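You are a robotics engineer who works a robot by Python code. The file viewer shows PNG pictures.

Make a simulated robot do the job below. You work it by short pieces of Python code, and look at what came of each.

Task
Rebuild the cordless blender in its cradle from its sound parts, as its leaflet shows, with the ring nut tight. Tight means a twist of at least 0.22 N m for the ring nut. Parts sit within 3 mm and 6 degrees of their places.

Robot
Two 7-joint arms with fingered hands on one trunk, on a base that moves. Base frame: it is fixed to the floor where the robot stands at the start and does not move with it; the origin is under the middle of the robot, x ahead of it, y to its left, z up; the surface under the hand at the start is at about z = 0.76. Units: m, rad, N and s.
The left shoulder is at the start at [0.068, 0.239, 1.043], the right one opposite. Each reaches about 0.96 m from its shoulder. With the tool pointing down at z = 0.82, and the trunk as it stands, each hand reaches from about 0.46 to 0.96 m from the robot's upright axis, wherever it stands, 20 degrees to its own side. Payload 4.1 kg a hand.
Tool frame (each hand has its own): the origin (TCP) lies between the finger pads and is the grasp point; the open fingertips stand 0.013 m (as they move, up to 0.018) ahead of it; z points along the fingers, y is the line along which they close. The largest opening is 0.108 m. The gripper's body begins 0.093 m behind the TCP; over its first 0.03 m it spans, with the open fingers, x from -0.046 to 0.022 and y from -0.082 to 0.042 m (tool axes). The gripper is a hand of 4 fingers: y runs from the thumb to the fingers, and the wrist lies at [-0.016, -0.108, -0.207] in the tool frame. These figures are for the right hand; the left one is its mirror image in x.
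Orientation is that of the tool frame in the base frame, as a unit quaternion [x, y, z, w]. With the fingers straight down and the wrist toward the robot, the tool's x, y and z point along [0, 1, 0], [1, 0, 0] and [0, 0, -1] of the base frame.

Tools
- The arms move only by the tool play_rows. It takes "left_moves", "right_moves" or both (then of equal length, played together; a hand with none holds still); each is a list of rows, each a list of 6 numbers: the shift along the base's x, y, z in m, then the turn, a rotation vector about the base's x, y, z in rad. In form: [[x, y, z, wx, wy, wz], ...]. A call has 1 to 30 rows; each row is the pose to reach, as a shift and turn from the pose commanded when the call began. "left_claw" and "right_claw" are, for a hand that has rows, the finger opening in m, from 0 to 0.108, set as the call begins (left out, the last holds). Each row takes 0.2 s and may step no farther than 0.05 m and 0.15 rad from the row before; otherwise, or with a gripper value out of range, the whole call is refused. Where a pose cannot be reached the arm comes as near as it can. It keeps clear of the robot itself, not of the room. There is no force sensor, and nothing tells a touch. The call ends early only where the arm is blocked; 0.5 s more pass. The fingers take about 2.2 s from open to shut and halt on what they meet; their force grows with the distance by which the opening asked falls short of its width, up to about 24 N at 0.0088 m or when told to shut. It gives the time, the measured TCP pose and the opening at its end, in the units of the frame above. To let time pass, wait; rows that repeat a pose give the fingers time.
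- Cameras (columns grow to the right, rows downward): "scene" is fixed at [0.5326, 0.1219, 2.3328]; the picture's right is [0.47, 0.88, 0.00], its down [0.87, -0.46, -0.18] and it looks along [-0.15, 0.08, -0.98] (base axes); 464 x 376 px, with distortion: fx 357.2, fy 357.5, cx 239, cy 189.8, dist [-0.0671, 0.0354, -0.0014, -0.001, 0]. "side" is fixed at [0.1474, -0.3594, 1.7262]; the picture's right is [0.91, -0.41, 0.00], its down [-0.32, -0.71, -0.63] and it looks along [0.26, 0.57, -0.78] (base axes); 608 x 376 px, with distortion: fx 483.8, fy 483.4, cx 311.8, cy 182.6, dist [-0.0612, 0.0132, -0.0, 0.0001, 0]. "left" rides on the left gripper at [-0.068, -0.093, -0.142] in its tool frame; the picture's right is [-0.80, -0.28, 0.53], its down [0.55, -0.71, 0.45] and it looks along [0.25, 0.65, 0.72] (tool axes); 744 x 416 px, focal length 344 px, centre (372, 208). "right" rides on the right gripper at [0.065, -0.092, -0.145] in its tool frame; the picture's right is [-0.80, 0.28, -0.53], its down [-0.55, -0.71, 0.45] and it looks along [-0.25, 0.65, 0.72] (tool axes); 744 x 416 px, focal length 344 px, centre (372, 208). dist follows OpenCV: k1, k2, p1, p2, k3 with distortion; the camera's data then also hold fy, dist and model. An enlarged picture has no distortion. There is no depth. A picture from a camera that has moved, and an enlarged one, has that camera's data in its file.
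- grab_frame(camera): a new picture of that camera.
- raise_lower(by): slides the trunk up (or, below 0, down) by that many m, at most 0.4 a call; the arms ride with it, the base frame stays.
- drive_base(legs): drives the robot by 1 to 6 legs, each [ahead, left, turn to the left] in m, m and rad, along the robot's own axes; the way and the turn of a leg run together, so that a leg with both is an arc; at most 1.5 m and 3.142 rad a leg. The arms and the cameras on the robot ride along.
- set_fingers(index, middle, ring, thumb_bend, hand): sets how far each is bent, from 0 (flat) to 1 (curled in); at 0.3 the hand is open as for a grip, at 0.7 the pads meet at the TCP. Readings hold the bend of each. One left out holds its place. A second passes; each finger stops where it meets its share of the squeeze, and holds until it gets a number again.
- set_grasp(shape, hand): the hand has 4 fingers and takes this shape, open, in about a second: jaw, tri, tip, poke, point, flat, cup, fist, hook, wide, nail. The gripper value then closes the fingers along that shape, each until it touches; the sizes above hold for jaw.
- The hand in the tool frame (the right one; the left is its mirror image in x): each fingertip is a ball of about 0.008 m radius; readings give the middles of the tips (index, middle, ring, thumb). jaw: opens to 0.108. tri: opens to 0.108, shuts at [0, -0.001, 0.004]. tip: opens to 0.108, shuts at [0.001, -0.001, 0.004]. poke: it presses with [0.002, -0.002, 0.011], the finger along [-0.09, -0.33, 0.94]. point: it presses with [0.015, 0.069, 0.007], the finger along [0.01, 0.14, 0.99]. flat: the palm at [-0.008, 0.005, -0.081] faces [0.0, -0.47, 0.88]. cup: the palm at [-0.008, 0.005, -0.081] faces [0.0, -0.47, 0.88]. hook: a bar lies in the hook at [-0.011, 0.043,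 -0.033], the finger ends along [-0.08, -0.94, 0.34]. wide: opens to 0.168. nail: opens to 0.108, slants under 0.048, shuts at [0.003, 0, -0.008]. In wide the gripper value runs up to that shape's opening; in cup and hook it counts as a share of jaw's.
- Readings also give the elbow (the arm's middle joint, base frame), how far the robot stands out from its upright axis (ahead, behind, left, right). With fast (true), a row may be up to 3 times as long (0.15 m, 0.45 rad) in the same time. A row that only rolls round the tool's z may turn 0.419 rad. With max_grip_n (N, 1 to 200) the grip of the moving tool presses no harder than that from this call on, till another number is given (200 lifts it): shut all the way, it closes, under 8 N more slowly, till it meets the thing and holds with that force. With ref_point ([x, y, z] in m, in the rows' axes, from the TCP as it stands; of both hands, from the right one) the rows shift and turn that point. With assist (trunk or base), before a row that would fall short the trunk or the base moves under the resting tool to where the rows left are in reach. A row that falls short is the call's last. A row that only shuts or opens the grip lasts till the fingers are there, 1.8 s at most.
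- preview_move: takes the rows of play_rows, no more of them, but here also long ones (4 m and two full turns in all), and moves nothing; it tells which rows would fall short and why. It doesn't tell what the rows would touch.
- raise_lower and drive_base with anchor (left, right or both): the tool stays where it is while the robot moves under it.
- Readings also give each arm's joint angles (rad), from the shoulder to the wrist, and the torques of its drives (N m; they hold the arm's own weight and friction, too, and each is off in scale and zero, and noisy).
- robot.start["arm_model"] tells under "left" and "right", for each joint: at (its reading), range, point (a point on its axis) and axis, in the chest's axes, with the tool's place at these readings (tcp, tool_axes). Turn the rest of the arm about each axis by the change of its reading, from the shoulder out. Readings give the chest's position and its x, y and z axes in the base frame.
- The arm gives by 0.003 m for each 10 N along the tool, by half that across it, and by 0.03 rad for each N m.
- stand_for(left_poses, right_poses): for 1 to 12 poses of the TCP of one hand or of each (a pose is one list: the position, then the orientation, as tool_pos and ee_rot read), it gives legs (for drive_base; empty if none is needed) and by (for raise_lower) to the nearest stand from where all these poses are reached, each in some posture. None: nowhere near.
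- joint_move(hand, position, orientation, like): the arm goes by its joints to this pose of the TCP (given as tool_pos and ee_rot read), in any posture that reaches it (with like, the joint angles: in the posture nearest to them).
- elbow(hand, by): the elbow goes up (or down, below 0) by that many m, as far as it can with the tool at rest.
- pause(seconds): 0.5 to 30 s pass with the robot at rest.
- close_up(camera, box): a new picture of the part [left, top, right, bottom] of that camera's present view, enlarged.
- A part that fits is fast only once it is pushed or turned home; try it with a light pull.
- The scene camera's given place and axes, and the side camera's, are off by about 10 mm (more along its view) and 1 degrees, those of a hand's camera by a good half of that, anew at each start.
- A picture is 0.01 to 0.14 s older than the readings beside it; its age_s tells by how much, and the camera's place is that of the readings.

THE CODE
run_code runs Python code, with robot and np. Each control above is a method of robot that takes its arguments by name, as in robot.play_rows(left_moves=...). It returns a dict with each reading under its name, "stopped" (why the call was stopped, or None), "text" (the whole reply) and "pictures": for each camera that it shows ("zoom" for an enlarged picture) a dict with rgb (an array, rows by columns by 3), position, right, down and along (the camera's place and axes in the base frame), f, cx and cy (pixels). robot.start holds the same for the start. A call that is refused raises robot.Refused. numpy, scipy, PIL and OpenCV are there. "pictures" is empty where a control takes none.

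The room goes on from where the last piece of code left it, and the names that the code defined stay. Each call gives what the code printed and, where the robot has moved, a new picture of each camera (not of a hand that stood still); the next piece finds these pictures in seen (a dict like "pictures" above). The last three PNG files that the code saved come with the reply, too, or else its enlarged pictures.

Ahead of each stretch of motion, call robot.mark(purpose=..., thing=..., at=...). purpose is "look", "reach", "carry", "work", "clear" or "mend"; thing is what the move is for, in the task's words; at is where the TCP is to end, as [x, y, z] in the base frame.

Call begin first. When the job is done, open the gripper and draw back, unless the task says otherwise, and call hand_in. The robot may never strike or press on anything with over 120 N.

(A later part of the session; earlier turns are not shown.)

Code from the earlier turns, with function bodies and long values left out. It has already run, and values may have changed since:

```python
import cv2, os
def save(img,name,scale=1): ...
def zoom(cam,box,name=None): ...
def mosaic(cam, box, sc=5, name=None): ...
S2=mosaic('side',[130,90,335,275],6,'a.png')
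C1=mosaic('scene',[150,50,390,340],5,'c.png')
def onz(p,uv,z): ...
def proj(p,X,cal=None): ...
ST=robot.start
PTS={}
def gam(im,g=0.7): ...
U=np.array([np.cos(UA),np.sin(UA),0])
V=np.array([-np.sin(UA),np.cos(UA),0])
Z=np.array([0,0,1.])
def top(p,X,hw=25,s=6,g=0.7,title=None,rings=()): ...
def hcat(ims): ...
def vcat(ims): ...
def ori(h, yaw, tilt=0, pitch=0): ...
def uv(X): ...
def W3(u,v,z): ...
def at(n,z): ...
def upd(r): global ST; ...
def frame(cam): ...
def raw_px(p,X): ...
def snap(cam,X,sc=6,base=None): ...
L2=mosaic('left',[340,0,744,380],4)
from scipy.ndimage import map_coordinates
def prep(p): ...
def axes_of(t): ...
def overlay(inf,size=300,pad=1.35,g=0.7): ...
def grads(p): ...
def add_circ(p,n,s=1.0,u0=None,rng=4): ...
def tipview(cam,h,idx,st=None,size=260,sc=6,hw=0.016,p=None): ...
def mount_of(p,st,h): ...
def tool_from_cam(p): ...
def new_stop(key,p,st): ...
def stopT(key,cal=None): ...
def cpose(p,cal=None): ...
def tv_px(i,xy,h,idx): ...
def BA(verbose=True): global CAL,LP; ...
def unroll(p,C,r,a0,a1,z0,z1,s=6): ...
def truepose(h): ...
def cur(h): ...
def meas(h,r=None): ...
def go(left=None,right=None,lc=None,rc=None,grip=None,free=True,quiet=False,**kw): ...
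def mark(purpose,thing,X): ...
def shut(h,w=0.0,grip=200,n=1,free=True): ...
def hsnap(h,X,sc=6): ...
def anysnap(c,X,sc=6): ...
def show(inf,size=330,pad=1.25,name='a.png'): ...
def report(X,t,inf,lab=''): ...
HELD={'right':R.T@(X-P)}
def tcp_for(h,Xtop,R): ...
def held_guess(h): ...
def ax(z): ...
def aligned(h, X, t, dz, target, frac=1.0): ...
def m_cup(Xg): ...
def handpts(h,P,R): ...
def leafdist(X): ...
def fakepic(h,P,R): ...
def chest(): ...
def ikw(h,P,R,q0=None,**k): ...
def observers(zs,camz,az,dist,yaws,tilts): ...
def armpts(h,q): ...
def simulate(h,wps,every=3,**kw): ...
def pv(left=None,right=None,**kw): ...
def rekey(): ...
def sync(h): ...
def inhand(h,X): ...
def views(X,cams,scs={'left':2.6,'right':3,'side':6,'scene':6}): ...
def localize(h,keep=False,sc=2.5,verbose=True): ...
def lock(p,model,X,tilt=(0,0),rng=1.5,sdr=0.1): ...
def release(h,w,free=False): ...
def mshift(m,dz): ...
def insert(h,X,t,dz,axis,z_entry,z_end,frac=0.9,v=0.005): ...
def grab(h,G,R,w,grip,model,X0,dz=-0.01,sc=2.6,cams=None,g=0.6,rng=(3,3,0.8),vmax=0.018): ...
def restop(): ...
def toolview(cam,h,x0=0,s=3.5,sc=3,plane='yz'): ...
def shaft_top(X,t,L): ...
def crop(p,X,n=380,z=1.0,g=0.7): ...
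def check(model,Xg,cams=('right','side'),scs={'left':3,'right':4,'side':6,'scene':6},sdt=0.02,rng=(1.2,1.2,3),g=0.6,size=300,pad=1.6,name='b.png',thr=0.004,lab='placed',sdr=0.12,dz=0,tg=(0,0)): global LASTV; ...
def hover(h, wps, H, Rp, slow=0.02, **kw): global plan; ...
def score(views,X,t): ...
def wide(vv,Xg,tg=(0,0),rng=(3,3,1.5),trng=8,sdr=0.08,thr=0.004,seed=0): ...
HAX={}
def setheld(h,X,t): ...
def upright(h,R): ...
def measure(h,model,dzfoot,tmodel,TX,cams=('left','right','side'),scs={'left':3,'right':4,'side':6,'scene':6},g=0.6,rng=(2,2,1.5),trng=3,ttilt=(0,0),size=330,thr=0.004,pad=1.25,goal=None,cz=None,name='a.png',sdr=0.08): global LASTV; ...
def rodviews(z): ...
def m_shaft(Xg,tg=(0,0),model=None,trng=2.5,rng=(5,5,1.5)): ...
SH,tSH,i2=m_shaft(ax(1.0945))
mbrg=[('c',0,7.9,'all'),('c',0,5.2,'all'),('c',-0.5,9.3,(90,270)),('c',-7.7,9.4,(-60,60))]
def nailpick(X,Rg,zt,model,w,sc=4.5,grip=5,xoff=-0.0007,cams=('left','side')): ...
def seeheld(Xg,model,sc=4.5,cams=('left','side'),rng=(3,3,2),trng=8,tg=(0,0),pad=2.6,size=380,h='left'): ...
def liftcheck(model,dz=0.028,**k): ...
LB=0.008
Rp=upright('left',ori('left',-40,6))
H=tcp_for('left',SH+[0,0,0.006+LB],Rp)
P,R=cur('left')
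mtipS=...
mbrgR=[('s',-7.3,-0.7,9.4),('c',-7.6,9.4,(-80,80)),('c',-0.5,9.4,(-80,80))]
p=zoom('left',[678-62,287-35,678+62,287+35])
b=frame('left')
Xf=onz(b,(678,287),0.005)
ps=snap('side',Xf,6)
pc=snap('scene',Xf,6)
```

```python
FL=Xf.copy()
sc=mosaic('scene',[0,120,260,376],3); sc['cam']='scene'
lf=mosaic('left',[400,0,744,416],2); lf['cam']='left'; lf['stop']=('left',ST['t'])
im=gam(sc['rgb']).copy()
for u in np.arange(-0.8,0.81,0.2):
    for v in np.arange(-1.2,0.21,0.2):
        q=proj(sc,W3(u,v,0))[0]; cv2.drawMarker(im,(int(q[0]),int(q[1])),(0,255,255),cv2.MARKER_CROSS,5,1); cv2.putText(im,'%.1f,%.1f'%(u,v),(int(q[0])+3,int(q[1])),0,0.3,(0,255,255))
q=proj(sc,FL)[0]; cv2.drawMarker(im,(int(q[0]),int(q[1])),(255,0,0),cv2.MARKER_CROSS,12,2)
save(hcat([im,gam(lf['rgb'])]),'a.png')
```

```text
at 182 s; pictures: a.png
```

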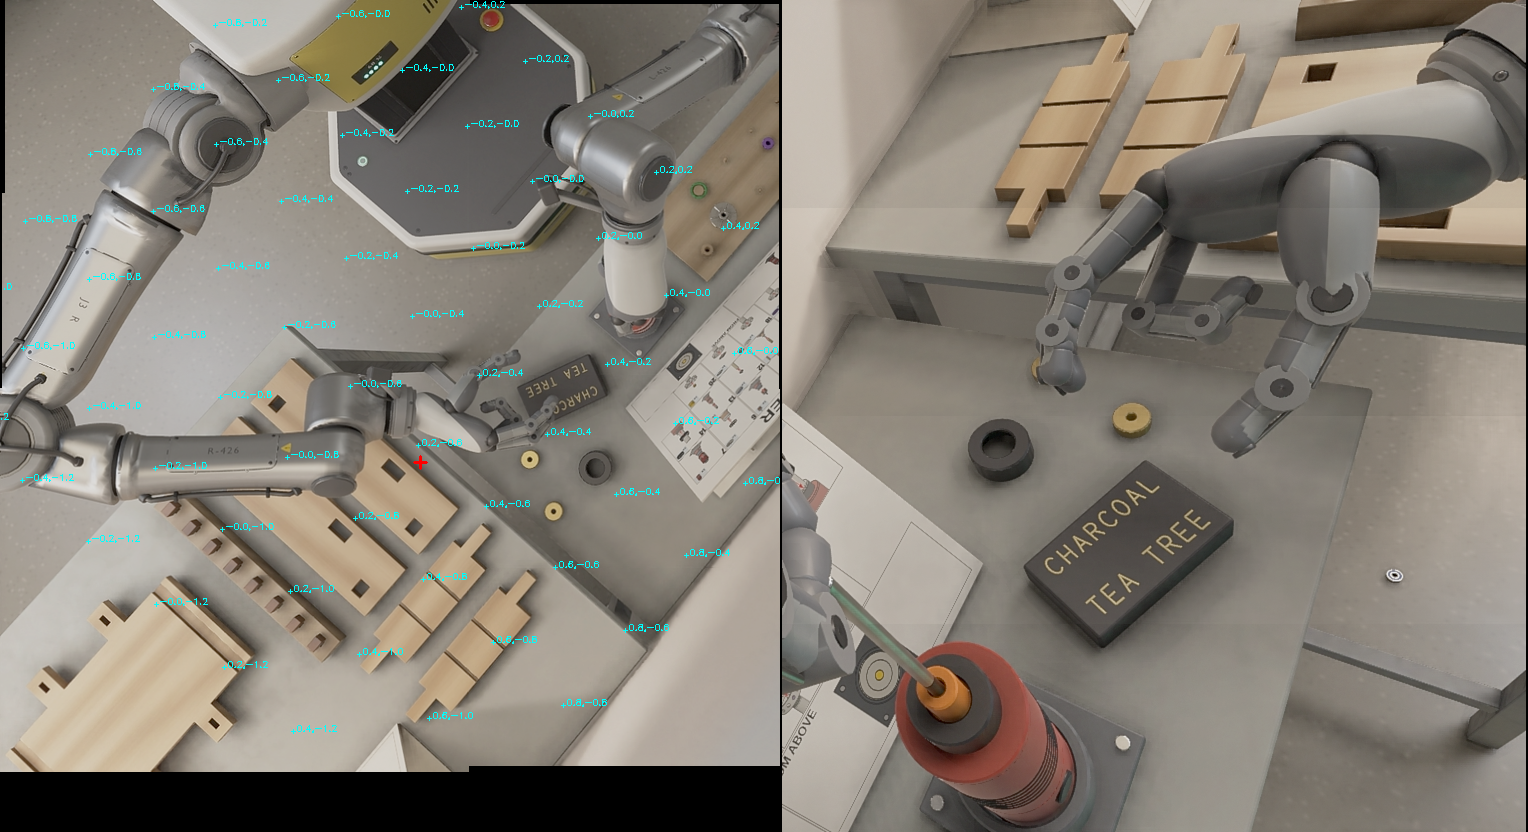

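```python
print('table corner',uv(onz(sc,(285,327),0.85)),'leg foot',uv(onz(lf,(1495-782,748),0)),uv(onz(lf,(1465-782,737),0)),uv(onz(sc,(447,368),0)))
Rg=ori('left',-40,0)
mark('reach','first bearing',at('brgA',0.767))
P,R=cur('left')
hover('left',[(P+[0,0,0.03],R),(W3(0.42,0.05,1.12),R),(W3(0.44,0.35,0.92),Rg)],at('brgA',0.797),Rg,slow=0.014,lc=0.029,rnd=0.04)
localize('left'); print(ST['left_fingertips'])
X,t=check(mbrg,at('brgA',0.7757),cams=('left',),scs={'left':6},rng=(3,3,0),sdt=0,name=None); PTS['brgAT']=X
X,t=check(mbrg,X,cams=('left','side','scene'),scs={'left':6,'side':6,'scene':6},rng=(1,1,1),sdt=0,name='a.png')
```

```text
table corner [ 0.0696 -0.4099  0.85  ] leg foot [ 0.0977 -0.4248  0.    ] [ 0.1256 -0.4249  0.    ] [ 0.1344 -0.4348  0.    ]
left t 187.6 uvz [0.4437 0.3693 0.7969] meas-cmd [ 1.2  0.1 -0.1] [-5. -2. -2.] w 0.0276 q [ 0.32  1.04 -0.33  1.94  1.2  -1.11 -0.13] elb [0.04 0.55 0.96]
no leaflet
[[-0.0021, 0.0222, -0.008], [0.009, -0.0033, -0.0505], [0.0268, -0.0079, -0.0603], [0.0, -0.0232, -0.0075]]
placed uvz [0.4438 0.3683 0.7757] tilt deg uv [-0.  0.] [('left', 0.86, [0.01, 0.02, -0.01, 0.04])]
placed uvz [0.4429 0.3684 0.7771] tilt deg uv [0. 0.] [('left', 0.86, [-0.05, -0.02, -0.05, -0.03]), ('side', 0.52, [0.15, -0.68, -0.57, 0.11]), ('scene', 0.67, [-0.31, 0.04, 0.01, 0.1])]
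at 188 s; pictures: scene, left, side, a.png
```

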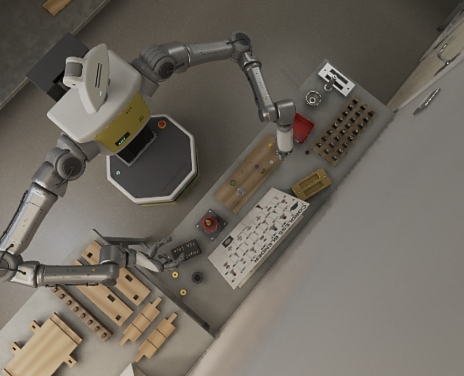

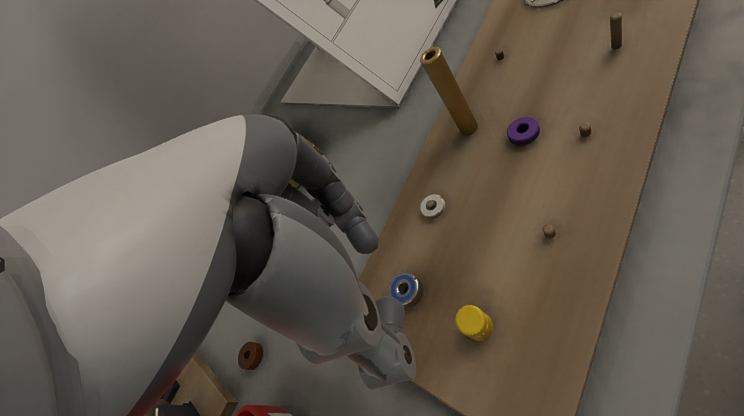

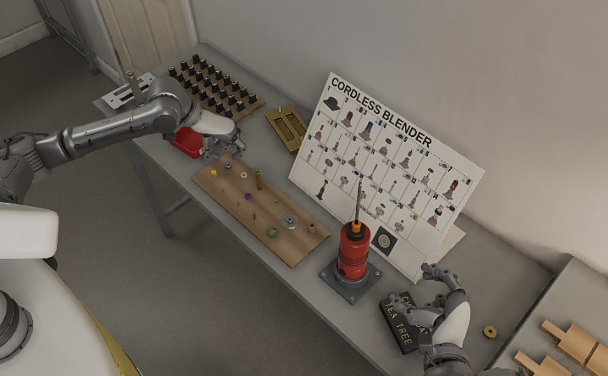

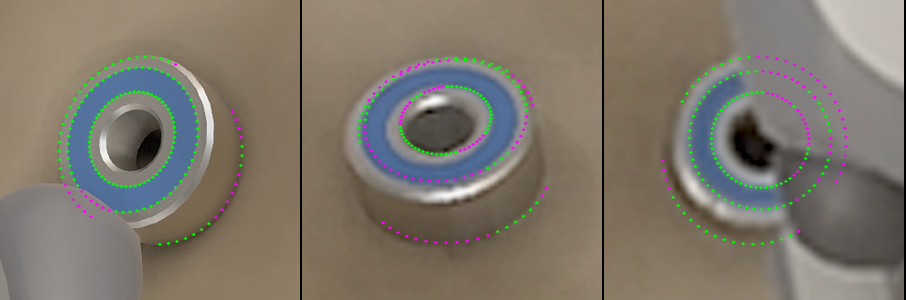

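```python
def localize(h,keep=False,sc=2.5,verbose=True,_old=localize):
    return _old(h,keep,sc,verbose)
def tips(h='left'): f=ST[h+'_fingertips']; print('   tips',f[0],f[3],'dist %.4f'%(f[0][1]-f[3][1]),'bend',ST[h+'_bend'],'tq',np.array(ST[h+'_joint torques']))
tips()
X=PTS['brgAT']; G=X-Rg@np.array([-0.001,-0.0006,0]); G[2]=0.7638
go(left=[(G+[0,0,0.016],Rg),(G,Rg)],vmax=0.008,v1=0.002,rnd=0.006,acc=0.004,free=False); tips()
Xb,t=check(mbrg,X,cams=('left',),scs={'left':4.5},rng=(3,3,2),sdt=0,name=None); print('in tool',inhand('left',Xb)); p0=LASTV['left']; s0=snap('side',X,6)
shut('left',0.0,grip=5,n=4,free=False); tips()
Xb,t=check(mbrg,X,cams=('left',),scs={'left':4.5},rng=(3,3,2),sdt=0.03,name=None); print('in tool',inhand('left',Xb)); p1=LASTV['left']; s1=snap('side',X,6)
save(hcat([crop(p0,X,330,0.8),crop(p1,X,330,0.8),crop(s0,X,330,2.4),crop(s1,X,330,2.4)]),'a.png')
```

```text
tips [-0.0021, 0.0222, -0.008] [0.0, -0.0232, -0.0075] dist 0.0454 bend [0.68, 0.93, 0.95, 0.27] tq [14.87 17.12  8.58  4.03 -0.91  0.78  0.03]
left t 189.3 uvz [0.4449 0.3687 0.7638] meas-cmd [-0.8 -1.1  3.3] [ 3. -6. -1.] w 0.0295 q [ 0.3   1.01 -0.36  1.9   1.15 -1.07 -0.16] elb [0.04 0.55 0.95]
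   tips [-0.0021, 0.0222, -0.008] [0.0008, -0.0242, -0.0094] dist 0.0464 bend [0.68, 0.93, 0.95, 0.28] tq [ 9.69 14.9   5.2   2.79 -0.4   0.15 -0.03]
placed uvz [0.4421 0.3675 0.7749] tilt deg uv [-0.  0.] [('left', 0.95, [-0.02, -0.0, 0.05, -0.01])]
in tool [-0.0012 -0.0015 -0.0078]
left t 190.6 uvz [0.4449 0.3687 0.7638] meas-cmd [ 0.4 -1.   4.8] [  2. -10.  -0.] w 0.0171 q [ 0.3   1.01 -0.36  1.9   1.15 -1.06 -0.16] elb [0.04 0.55 0.95]
   tips [-0.0026, 0.0155, -0.0078] [-0.0018, -0.0136, -0.0087] dist 0.0291 bend [0.71, 0.95, 0.97, 0.3] tq [10.57 16.43  5.57  1.55 -0.66 -0.3  -0.12]
placed uvz [0.4439 0.3656 0.7783] tilt deg uv [-0.04 -0.2 ] [('left', 0.75, [-0.09, -0.04, 0.12, 0.04])]
in tool [-0.0024  0.0003 -0.0097]
at 191 s; pictures: scene, left, side, a.png
```

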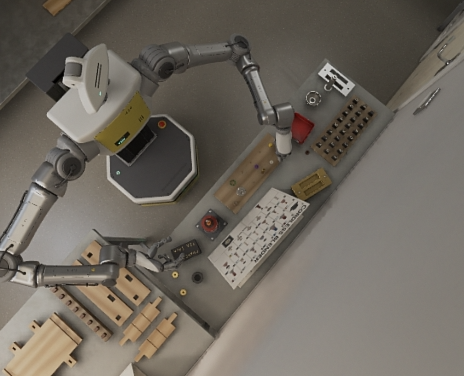

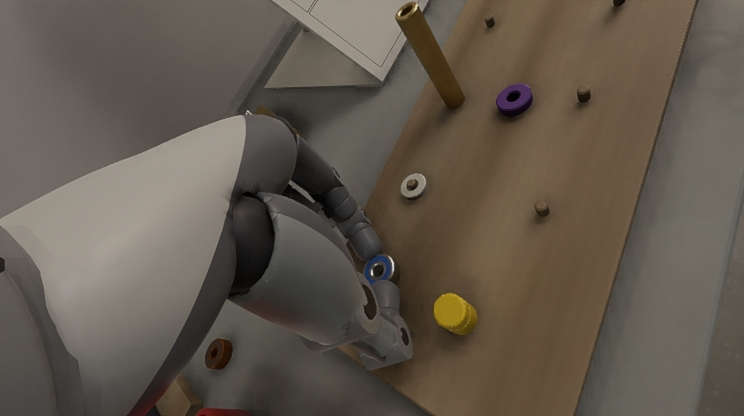

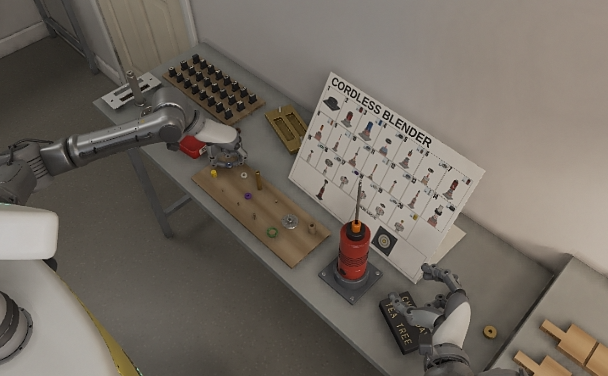

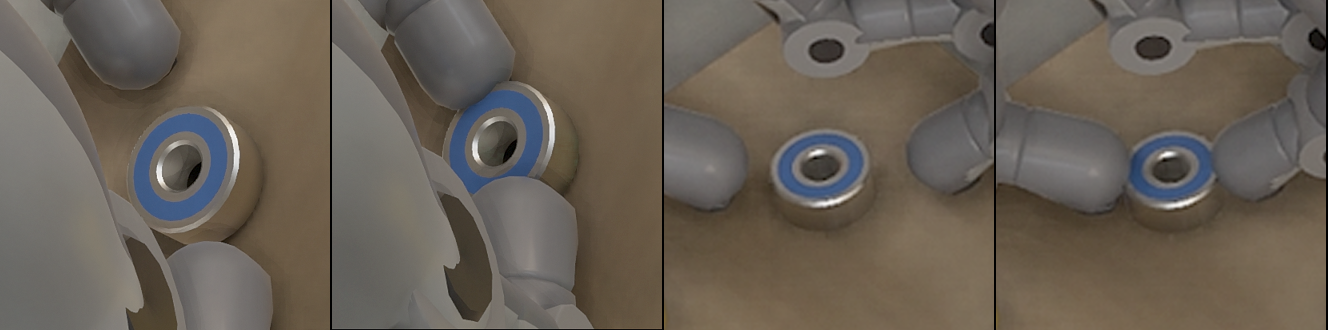

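```python
mark('carry','first bearing',ax(0.969))
def own(model,h='left',sc=4.5,trng=10,rng=(2.5,2.5,2.5),lab=''):
    P,R=stopT((h,ST['t'])); a=R@HAX[h]; p=hsnap(h,P+R@HELD[h],sc)
    X,t,inf=wide([(p,model)],P+R@HELD[h],a[:2]/a[2],rng=rng,trng=trng,sdr=0.03); setheld(h,X,t)
    print(lab,'t',ST['t'],'in hand mm',(HELD[h]*1e3).round(2),'axis',HAX[h].round(3),'inl',inf[0]['frac'].round(2),inf[0]['dr']); return inf[0]
setheld('left',Xb,t); ims=[overlay(own(mbrg,lab='on board'),260,1.8)]
P,R=cur('left'); go(left=[(P+[0,0,0.0085],R)],nmin=3,free=False); tips(); ims.append(overlay(own(mbrg,lab='lifted'),260,1.8))
for i in range(2):
    upd(robot.pause(seconds=3)); restop(); tips(); ims.append(overlay(own(mbrg,lab='wait'),260,1.8))
ims.append(crop(snap('side',X,6),X,260,2.0)); save(hcat(ims),'a.png')
```

```text
on board t 190.6 in hand mm [-2.48  0.24 -9.81] axis [ 0.006  0.016 -1.   ] inl 0.76 [-0.06 -0.03  0.03  0.02]
left t 191.5 uvz [0.4449 0.3687 0.7723] meas-cmd [-0.9  1.2  1. ] [ 4. -5. -1.] w 0.0144 q [ 0.3   1.02 -0.35  1.91  1.16 -1.07 -0.15] elb [0.04 0.55 0.96]
   tips [-0.0023, 0.015, -0.0076] [-0.0018, -0.0136, -0.0087] dist 0.0286 bend [0.72, 0.99, 1.0, 0.3] tq [13.79 17.27  9.2   3.56 -0.79  0.86 -0.04]
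lifted t 191.5 in hand mm [-2.39  1.98 -5.84] axis [-0.016  0.268 -0.963] inl 0.82 [-0.03 -0.04  0.03 -0.02]
   tips [-0.0023, 0.0149, -0.008] [-0.0003, -0.0132, -0.0084] dist 0.0281 bend [0.72, 0.99, 1.0, 0.29] tq [13.57 16.82  8.61  3.73 -0.7   0.64  0.07]
wait t 194.5 in hand mm [-2.54  2.27 -5.09] axis [-0.034  0.268 -0.963] inl 0.8 [-0.04 -0.03  0.05 -0.01]
   tips [-0.0023, 0.0149, -0.008] [-0.0003, -0.0132, -0.0084] dist 0.0281 bend [0.72, 0.99, 1.0, 0.29] tq [13.17 17.18  8.83  3.43 -0.63  0.66  0.05]
wait t 197.5 in hand mm [-2.5   2.34 -5.03] axis [-0.032  0.265 -0.964] inl 0.82 [-0.03 -0.03  0.05 -0.01]
at 198 s; pictures: scene, left, side, a.png
```

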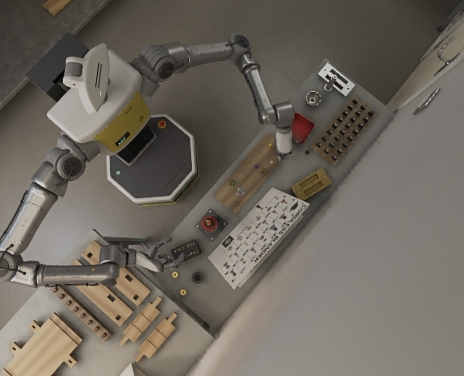

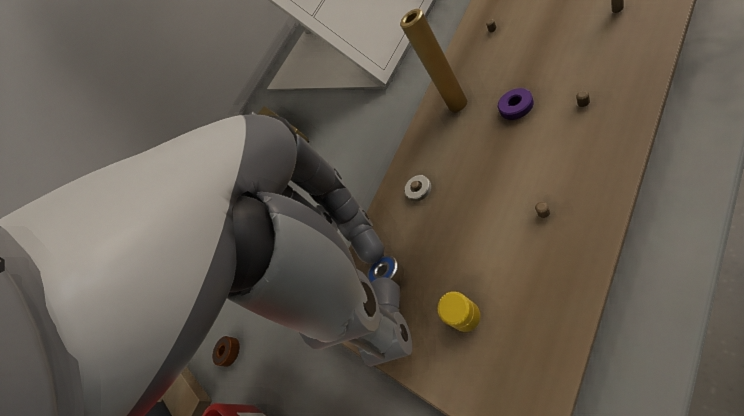

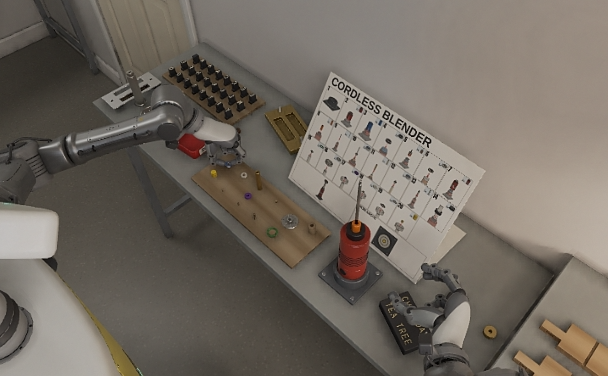

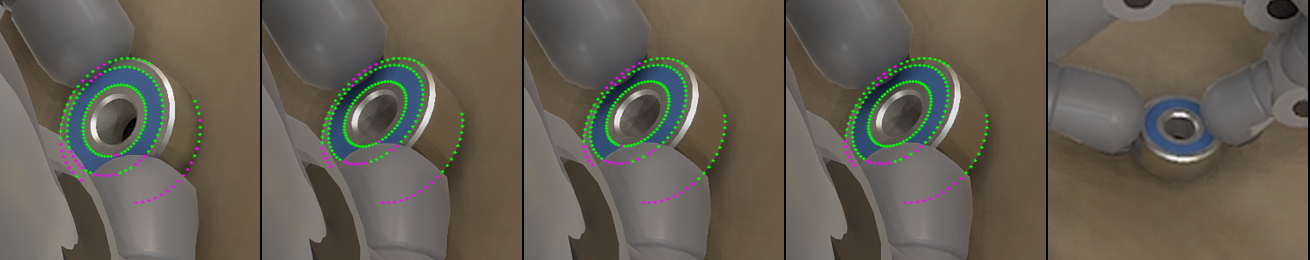

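```python
print('b1',uv(PTS['b1']),'tray',[uv(onz(L2,u,0.787)).round(3) for u in [(520,868),(697,1060),(470,1235),(320,1025)]])
def edge_line(p,A,B,n,z,w=3):
    # offset (mm) of strongest edges across segment A-B along n, at height z
    ss=np.linspace(0,1,40); ks=np.arange(-w,w+.01,0.1); X=(A[None,None]+ss[:,None,None]*(B-A))+ks[None,:,None]*1e-3*n; X[...,2]=z
    u=proj(p,X.reshape(-1,3)); im=prep(p); pr=np.stack([map_coordinates(im[...,c],[u[:,1],u[:,0]],order=1) for c in range(3)],-1).reshape(40,-1,3).mean(0)
    g=np.linalg.norm(np.gradient(pr,axis=0),axis=1); return ks[np.argmax(g)].round(1)
b1=PTS['b1']
for p in (S2,C1,L2): print(p['cam'],'far edge',edge_line(p,b1-0.01*V,b1-0.07*V,U,0.767),'left edge',edge_line(p,b1-0.01*U,b1-0.07*U,V,0.767))
save(hcat([top(p,np.r_[b1[:2],0.767],20,7) for p in (S2,C1,L2)]),'a.png')
```

```text
b1 [0.4815 0.4106 0.766 ] tray [array([0.504, 0.471, 0.787]), array([0.398, 0.456, 0.787]), array([0.382, 0.558, 0.787]), array([0.49 , 0.576, 0.787])]
side far edge 0.5 left edge 0.3
scene far edge -0.5 left edge 0.0
left far edge 0.0 left edge -0.1
at 198 s; pictures: a.png
```

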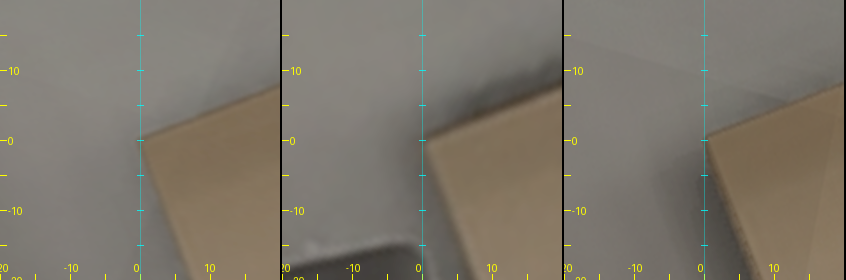

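```python
CORN=W3(0.4765,0.4056,0.7757); mark('carry','first bearing (slide to the board corner)',CORN)
P,R=cur('left'); P1=P.copy(); P1[2]=0.7665; HELD['left']=np.array([-0.0024,0.001,-0.009]); HAX['left']=np.array([0,0,-1.])
P2=tcp_for('left',CORN-0.005*U-0.005*V,R); P2[2]=0.7668
go(left=[(P1,R),(P2,R)],vmax=0.008,v0=0.003,v1=0.003,rnd=0.003,acc=0.004,free=False); tips()
own(mbrg)
X,t=check(mbrg,CORN-0.005*U-0.005*V,cams=('side',),rng=(5,5,0),sdt=0,name='a.png',pad=3)
```

```text
left t 199.6 uvz [0.4723 0.4031 0.7668] meas-cmd [ 0.4 -0.3  0.2] [ 2. -4. -1.] w 0.0019 q [ 0.36  1.01 -0.35  1.76  1.25 -1.06 -0.28] elb [0.06 0.55 0.96]
   tips [-0.0024, 0.0084, -0.0097] [-0.0031, -0.0063, -0.01] dist 0.0147 bend [0.74, 1.0, 1.0, 0.31] tq [14.79 17.4   8.45  3.41 -0.6   0.86 -0.01]
 t 199.6 in hand mm [-0.98 -2.18 -7.76] axis [-0.003  0.094 -0.996] inl 0.44 [ 0.01 -0.01  0.   -0.  ]
placed uvz [0.4755 0.3963 0.7757] tilt deg uv [-0. -0.] [('side', 0.36, [0.14, 0.27, 0.06, -0.08])]
at 200 s; pictures: scene, left, side, a.png
```

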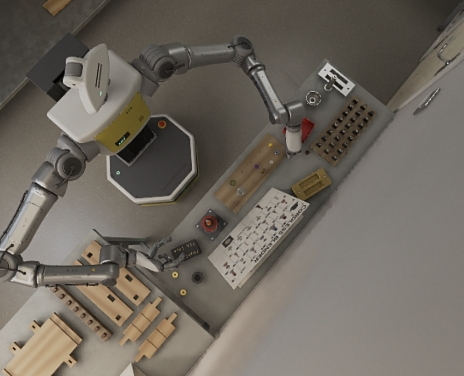

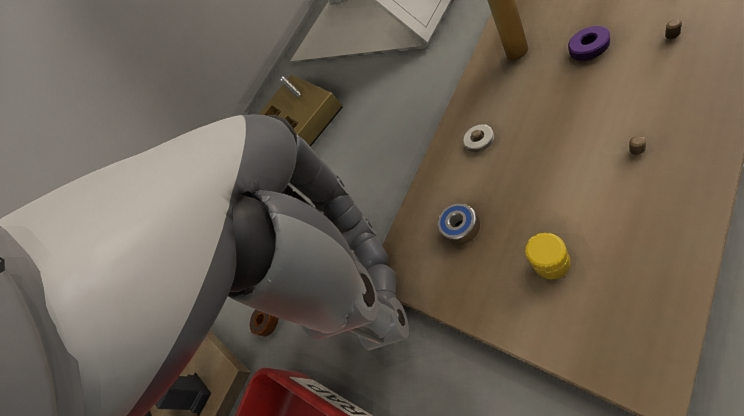

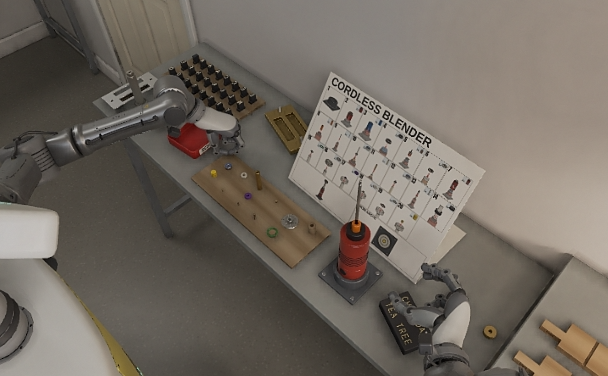

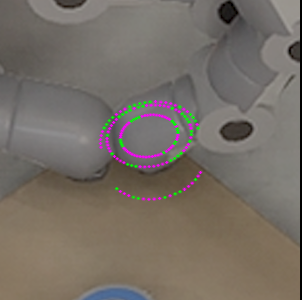

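```python
X,t=check(mbrg,at('brgA',0.7757),cams=('side',),rng=(6,6,0),sdt=0,name=None); BA_=X
mark('mend','first bearing (slide to the board corner)',CORN)
Rt=ori('left',-45,22); dirx=(CORN-BA_); dirx[2]=0; dirx/=np.linalg.norm(dirx); print(uv(dirx))
def ballpose(C,R,x=-0.0005,y=-0.0008,z=0.0035): return C-R@np.array([x,y,z])
S0=ballpose(BA_-0.015*dirx,Rt); P,R=cur('left')
go(left=[(P+[0,0,0.02],R),(np.r_[S0[:2],0.815],Rt)],rnd=0.015,vmax=0.02)
upd(robot.set_grasp(shape='tip',hand='left')); restop()
go(left=[tuple(cur('left'))],lc=0.009,grip=200); tips()
X,t=check(mbrg,BA_,cams=('left','side'),scs={'left':5,'side':6},rng=(2,2,0),sdt=0,name='a.png',pad=4)
```

```text
placed uvz [0.4406 0.365  0.7757] tilt deg uv [ 0. -0.] [('side', 0.82, [-0.04, -0.07, -0.04, -0.0])]
[0.6626 0.7489 0.    ]
left t 201.2 uvz [0.4319 0.3558 0.8159] meas-cmd [-0.7  1.6  1.1] [11.  1.  4.] w 0.0001 q [ 0.43  1.02 -0.28  1.71  1.65 -1.31 -0.27] elb [0.08 0.54 0.98]
left t 204.9 uvz [0.432  0.356  0.8159] meas-cmd [0.1 0.4 0.1] [2. 0. 1.] w 0.0106 q [ 0.44  1.02 -0.28  1.7   1.65 -1.31 -0.27] elb [0.08 0.55 0.98]
   tips [-0.0002, 0.0115, 0.0037] [-0.0003, -0.0135, 0.0027] dist 0.0250 bend [0.67, 0.93, 0.95, 0.66] tq [15.84 17.95  8.96  3.48 -0.12  0.56 -0.01]
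placed uvz [0.4406 0.3651 0.7757] tilt deg uv [-0. -0.] [('left', 0.26, [0.37, 0.15, 0.0, 0.01]), ('side', 0.87, [-0.08, -0.06, 0.09, 0.07])]
at 205 s; pictures: scene, left, side, a.png
```

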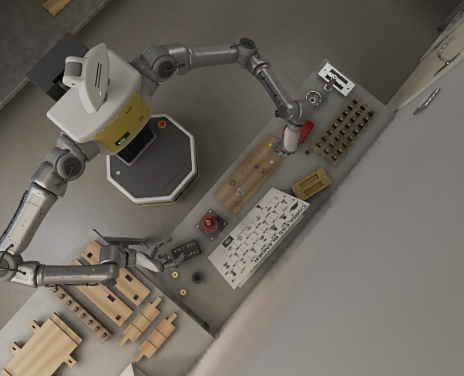

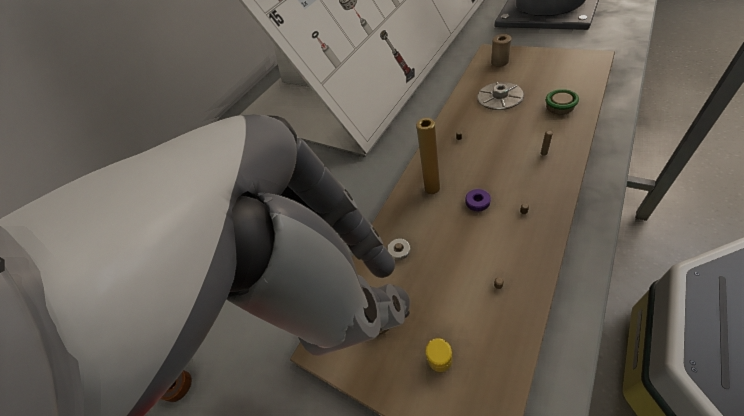

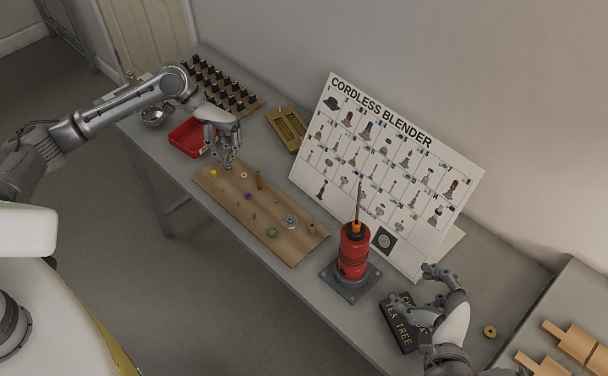

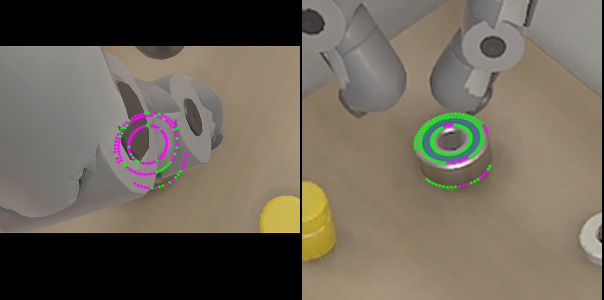

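```python
S0=ballpose(np.r_[(BA_-0.016*dirx)[:2],0.7785],Rt); S1=ballpose(np.r_[(CORN-0.0155*dirx)[:2],0.7785],Rt)
go(left=[(S0+[0,0,0.012],Rt),(S0,Rt),(S1,Rt)],vmax=0.008,v0=0.005,v1=0.003,rnd=0.003,acc=0.004,free=False); tips()
X,t=check(mbrg,CORN-0.005*dirx,cams=('side',),rng=(5,5,0),sdt=0,name='a.png',pad=4,size=400); print('to corner target',uv(CORN-X)*1e3)
```

```text
left t 207.8 uvz [0.4681 0.3947 0.7816] meas-cmd [ 0.7 -2.1 -0.8] [-3.  0. -3.] w 0.01 q [ 0.53  0.95 -0.31  1.41  1.67 -1.36 -0.48] elb [0.11 0.52 0.97]
   tips [-0.0008, 0.0124, 0.0035] [0.0004, -0.0125, 0.0039] dist 0.0249 bend [0.66, 0.93, 0.95, 0.66] tq [16.25 19.47  7.38  3.5  -0.42  0.53 -0.13]
placed uvz [0.4755 0.3998 0.7757] tilt deg uv [0. 0.] [('side', 0.6, [-0.16, -0.06, -0.32, -0.04])]
to corner target [0.9719 5.7632 0.0001]
at 208 s; pictures: scene, left, side, a.png
```

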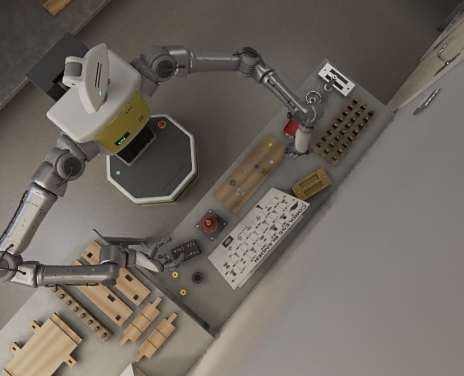

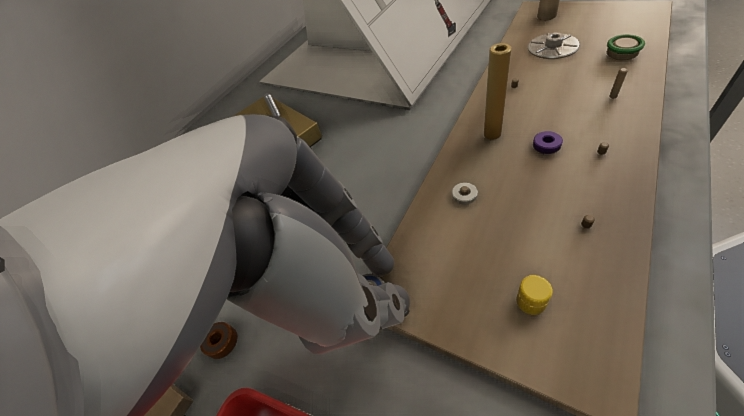

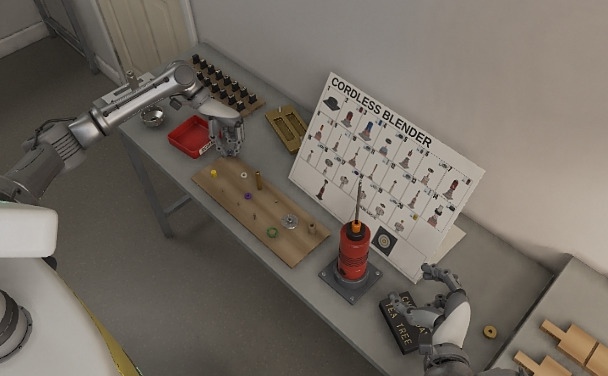

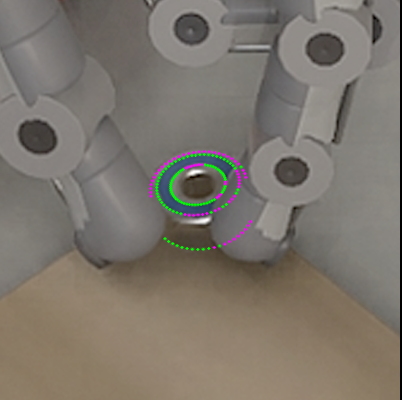

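```python
P,R=cur('left'); go(left=[(P+W3(0.0008,0.0052,0.0003),R)],nmin=3,free=False)
mark('reach','first bearing',CORN)
go(left=[(cur('left')[0]-0.001*dirx+[0,0,0.001],R)],lc=0.032,free=False,quiet=True); release('left',0.032); tips()
X,t=check(mbrg,CORN,cams=('side',),rng=(5,5,0),sdt=0,name='a.png',pad=4,size=400); print('to corner target',uv(CORN-X)*1e3); BA_=X
Xo,_=check(mbrg,X,cams=('left',),scs={'left':5},rng=(3,3,0),sdt=0,name='b.png',pad=3); print(inhand('left',X),inhand('left',Xo))
```

```text
left t 208.7 uvz [0.4689 0.3999 0.7819] meas-cmd [-0.7 -2.5 -0.1] [-4.  1. -3.] w 0.0093 q [ 0.53  0.95 -0.3   1.4   1.67 -1.36 -0.49] elb [0.11 0.53 0.97]
left t 209.7 uvz [0.4682 0.3991 0.7829] meas-cmd [ 0.3 -2.2 -0.7] [-4.  0. -3.] w 0.032 q [ 0.53  0.95 -0.3   1.4   1.67 -1.36 -0.49] elb [0.11 0.53 0.97]
   tips [-0.0003, 0.0237, 0.0041] [0.0015, -0.0251, 0.0028] dist 0.0488 bend [0.58, 0.93, 0.95, 0.59] tq [18.32 18.84  7.95  3.88 -0.02  0.44 -0.12]
placed uvz [0.4761 0.4045 0.7757] tilt deg uv [0. 0.] [('side', 0.71, [-0.09, -0.05, -0.2, 0.01])]
to corner target [0.375  1.0603 0.    ]
placed uvz [0.4768 0.4028 0.7757] tilt deg uv [0. 0.] [('left', 0.68, [0.01, 0.03, 0.23, 0.1])]
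[ 0.0124 -0.      0.0019] [0.0117 0.0017 0.0022]
at 210 s; pictures: scene, left, side, a.png, b.png
```

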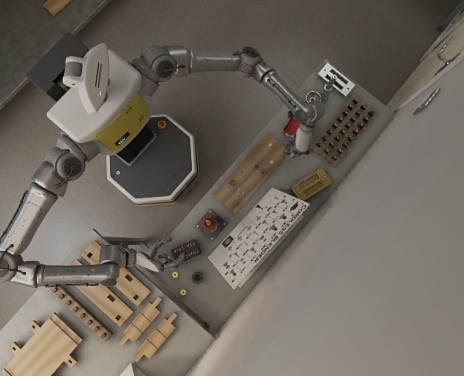

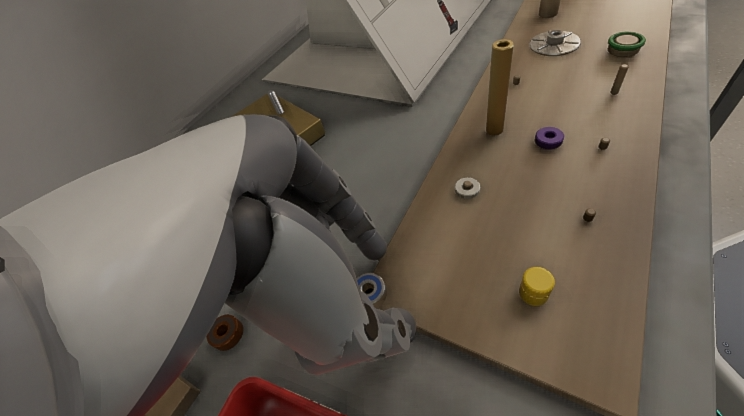

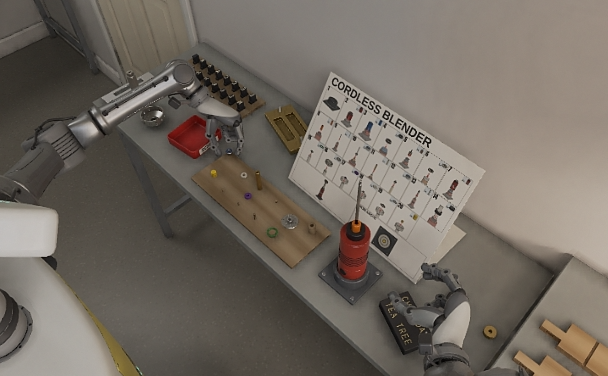

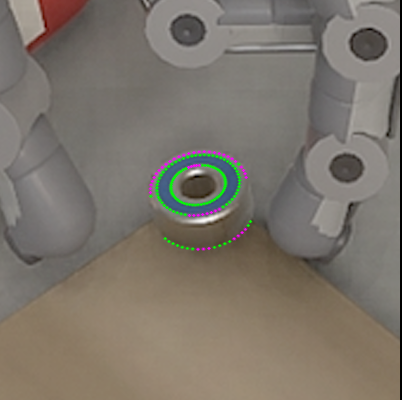

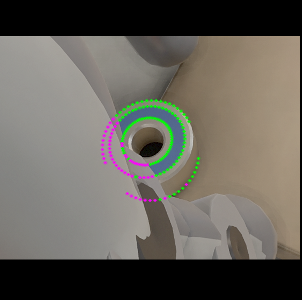

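```python
P,R=cur('left'); Pm,Rm=stopT(('left',ST['t'])); C=0.5*(X+Xo)-[0,0,0.0033]
d=ballpose(C,Rm,x=0.0)-Pm; print(uv(d)*1e3)
go(left=[(P+d*[1,1,0],R),(P+d,R)],lc=0.028,vmax=0.005,v0=0.003,v1=0.002,rnd=0.003,acc=0.003,free=False); tips()
HELD['left']=inhand('left',X); HAX['left']=Rm.T@Z
i=own(mbrg,trng=0.01,sc=5); print('ball depth below top mm',((HELD['left']-np.array([0,0,0.0035]))@HAX['left']*1e3).round(1),' two-view:',((inhand('left',X)-np.array([0,0,0.0035]))@HAX['left']*1e3).round(1))
save(hcat([overlay(i,330,2.5),crop(snap('side',X,6),X,330,2.4)]),'a.png')
```

```text
[ 9.43    7.0628 -6.531 ]
left t 211.1 uvz [0.4776 0.4062 0.7763] meas-cmd [ 1.1 -1.6 -1. ] [-4.  1. -4.] w 0.0289 q [ 0.56  0.93 -0.31  1.33  1.67 -1.38 -0.53] elb [0.12 0.52 0.98]
   tips [0.0, 0.0205, 0.0033] [0.0009, -0.0217, 0.0031] dist 0.0422 bend [0.6, 0.93, 0.95, 0.59] tq [17.63 19.01  7.94  4.19  0.02  0.44  0.  ]
 t 211.1 in hand mm [-1.97 -1.4   0.05] axis [-0.377  0.007 -0.926] inl 0.96 [-0.03 -0.    0.03  0.01]
ball depth below top mm 3.9  two-view: 3.6
at 211 s; pictures: scene, left, side, a.png
```

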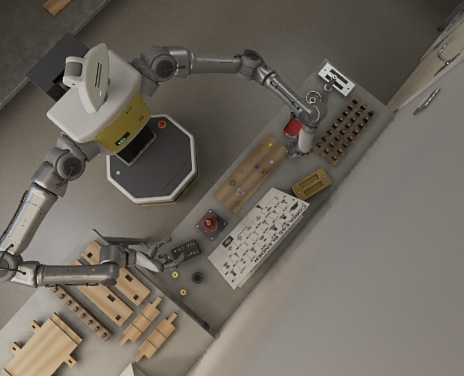

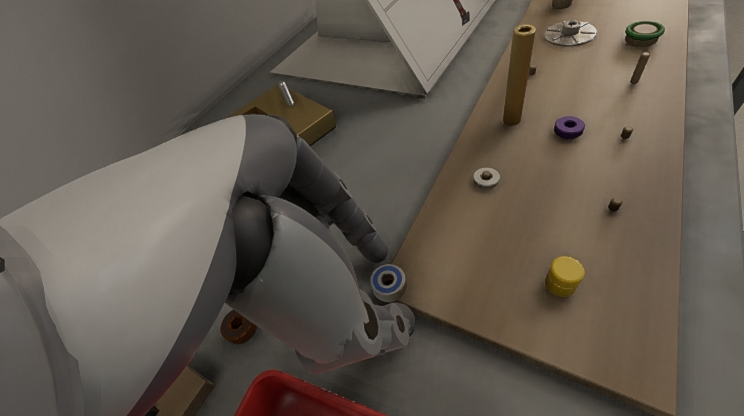

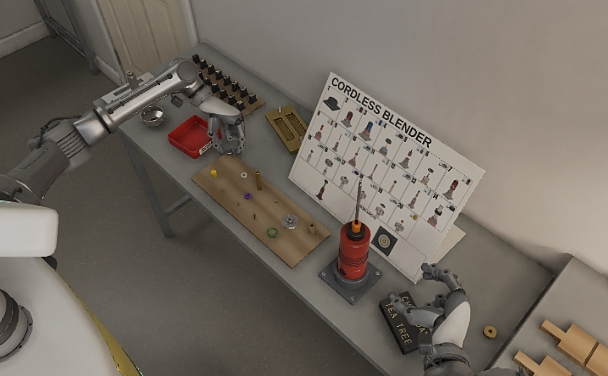

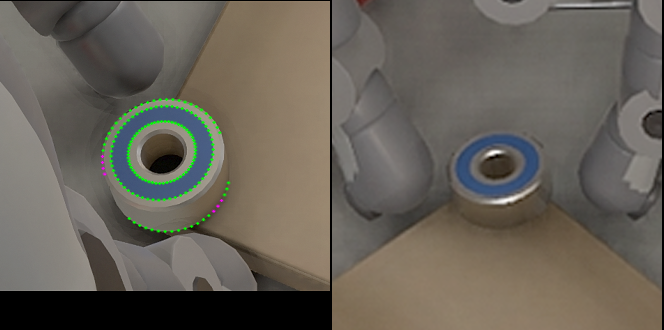

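```python
shut('left',0.0,grip=5,n=4,free=False); tips(); ims=[overlay(own(mbrg,lab='shut',trng=6),260,1.8)]
mark('carry','first bearing',ax(0.969))
P,R=cur('left'); go(left=[(P+W3(-0.003,-0.003,0.009),R)],nmin=3,free=True); tips(); ims.append(overlay(own(mbrg,lab='lifted',trng=6),260,1.8))
upd(robot.pause(seconds=2)); restop(); tips(); ims.append(overlay(own(mbrg,lab='wait',trng=6),260,1.8))
ims.append(crop(snap('side',X,6),X,260,2.0)); save(hcat(ims),'a.png')
```

```text
left t 213.2 uvz [0.4776 0.4062 0.7763] meas-cmd [ 1.  -1.3 -0.8] [-3.  1. -4.] w 0.016 q [ 0.56  0.93 -0.31  1.33  1.67 -1.38 -0.53] elb [0.12 0.52 0.98]
   tips [-0.0006, 0.0146, 0.0041] [-0.0001, -0.0166, 0.0032] dist 0.0312 bend [0.65, 0.99, 1.0, 0.64] tq [19.02 18.    7.6   4.25  0.11  0.33 -0.08]
shut t 213.2 in hand mm [-2.51 -1.11 -0.5 ] axis [-0.386  0.028 -0.922] inl 0.86 [-0.05 -0.01  0.05  0.  ]
left t 214.1 uvz [0.475  0.402  0.7849] meas-cmd [ 0.7 -2.3 -0.8] [-2.  1. -5.] w 0.016 q [ 0.55  0.94 -0.3   1.37  1.67 -1.38 -0.5 ] elb [0.12 0.52 0.97]
   tips [-0.0006, 0.0146, 0.0041] [-0.0001, -0.0166, 0.0032] dist 0.0312 bend [0.65, 1.0, 1.0, 0.64] tq [17.68 18.79  7.59  3.28 -0.07  0.36  0.  ]
lifted t 214.1 in hand mm [-2.01 -0.27  0.75] axis [-0.38   0.023 -0.925] inl 0.84 [-0.01  0.02  0.   -0.  ]
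   tips [-0.0006, 0.0146, 0.0041] [-0.0001, -0.0166, 0.0032] dist 0.0312 bend [0.65, 1.0, 1.0, 0.64] tq [17.78 18.46  7.93  3.95  0.01  0.43 -0.04]
wait t 216.1 in hand mm [-1.92 -0.01  0.98] axis [-0.377  0.024 -0.926] inl 0.84 [-0.    0.02 -0.01  0.01]
at 216 s; pictures: scene, left, side, a.png
```

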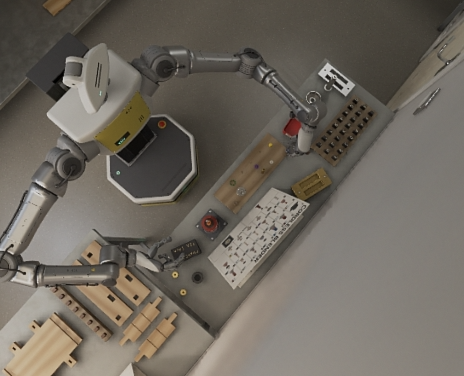

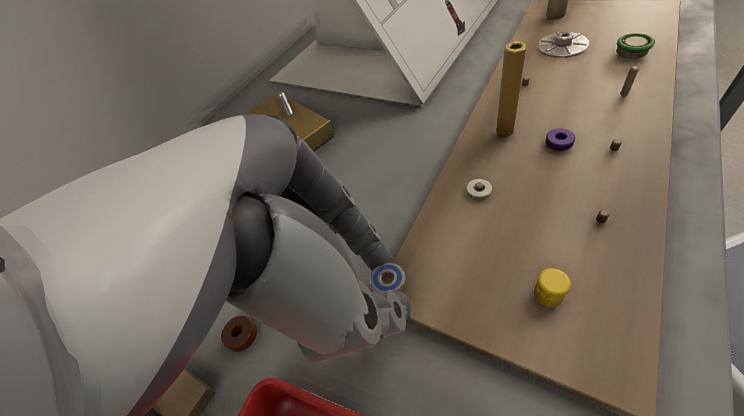

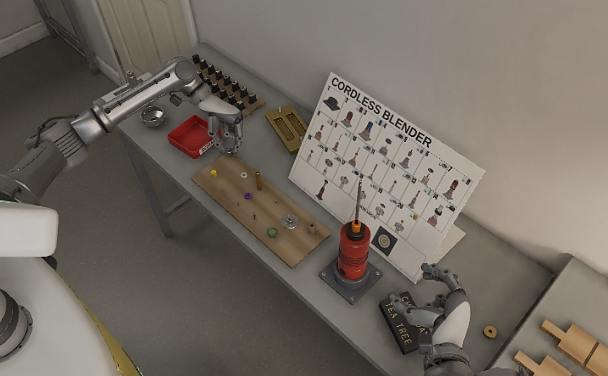

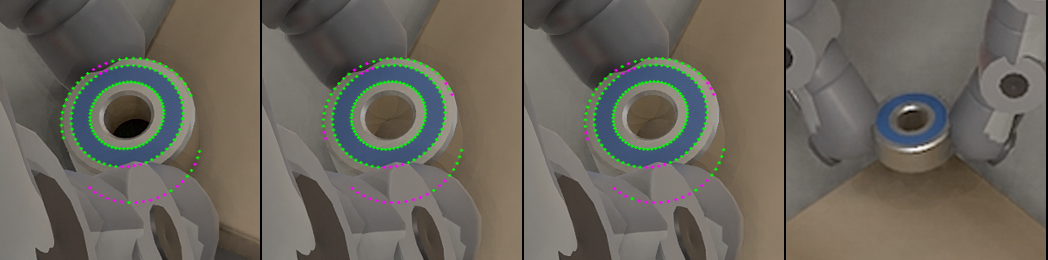

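```python
HELD['left']=np.array([-0.0022,-0.0006,0.0003])
Rp=upright('left',ori('left',-35,22)); H=tcp_for('left',SH+[0,0,0.006+LB],Rp)
P,R=cur('left')
hover('left',[(P+[0,0,0.09],R),(W3(0.44,0.22,1.02),Rp),(W3(0.425,0.0,1.15),Rp)],H,Rp,slow=0.018,rnd=0.04,v0=0.008,acc=0.008,vmax=0.035)
tips()
X,t=measure('left',{'left':mbrg,'side':mbrg,'right':mbrgR},-LB,{'side':mtipS['side'],'right':mtipS['right']},SH,scs={'left':4.5,'right':4,'side':6},trng=4,rng=(2,2,1.5),size=400,ttilt=tSH,pad=1.15)
```

```text
left t 222.6 uvz [ 0.4309 -0.0727  1.1094] meas-cmd [0.3 0.8 1. ] [-2. -5.  5.] w 0.016 q [ 1.27  0.59 -0.68  2.01  1.24 -1.43  1.04] elb [0.3  0.34 1.11]
   tips [-0.0006, 0.0146, 0.0041] [-0.0001, -0.0166, 0.0032] dist 0.0312 bend [0.65, 1.0, 1.0, 0.64] tq [21.96  6.9   8.57 -0.15 -1.22  0.85 -0.06]
  lock right [-0.   0.1 -0.5] 0.88;  lock side [0. 0. 0.] 0.93;
held uvz [ 0.4296 -0.0747  1.1098] tilt deg uv [-1.62  1.82] [('left', 0.82, [-0.09, -0.03, -0.0, 0.08]), ('right', 0.6, [-0.01, 0.02, -0.03]), ('side', 0.66, [0.12, 0.09, 0.22, -0.07])]
FOOT - TARGET mm [ 0.95 -0.05  6.85]  vs guess [0.2 0.1 0.2] [-1.9  0.9]
at 223 s; pictures: scene, left, side, a.png
```

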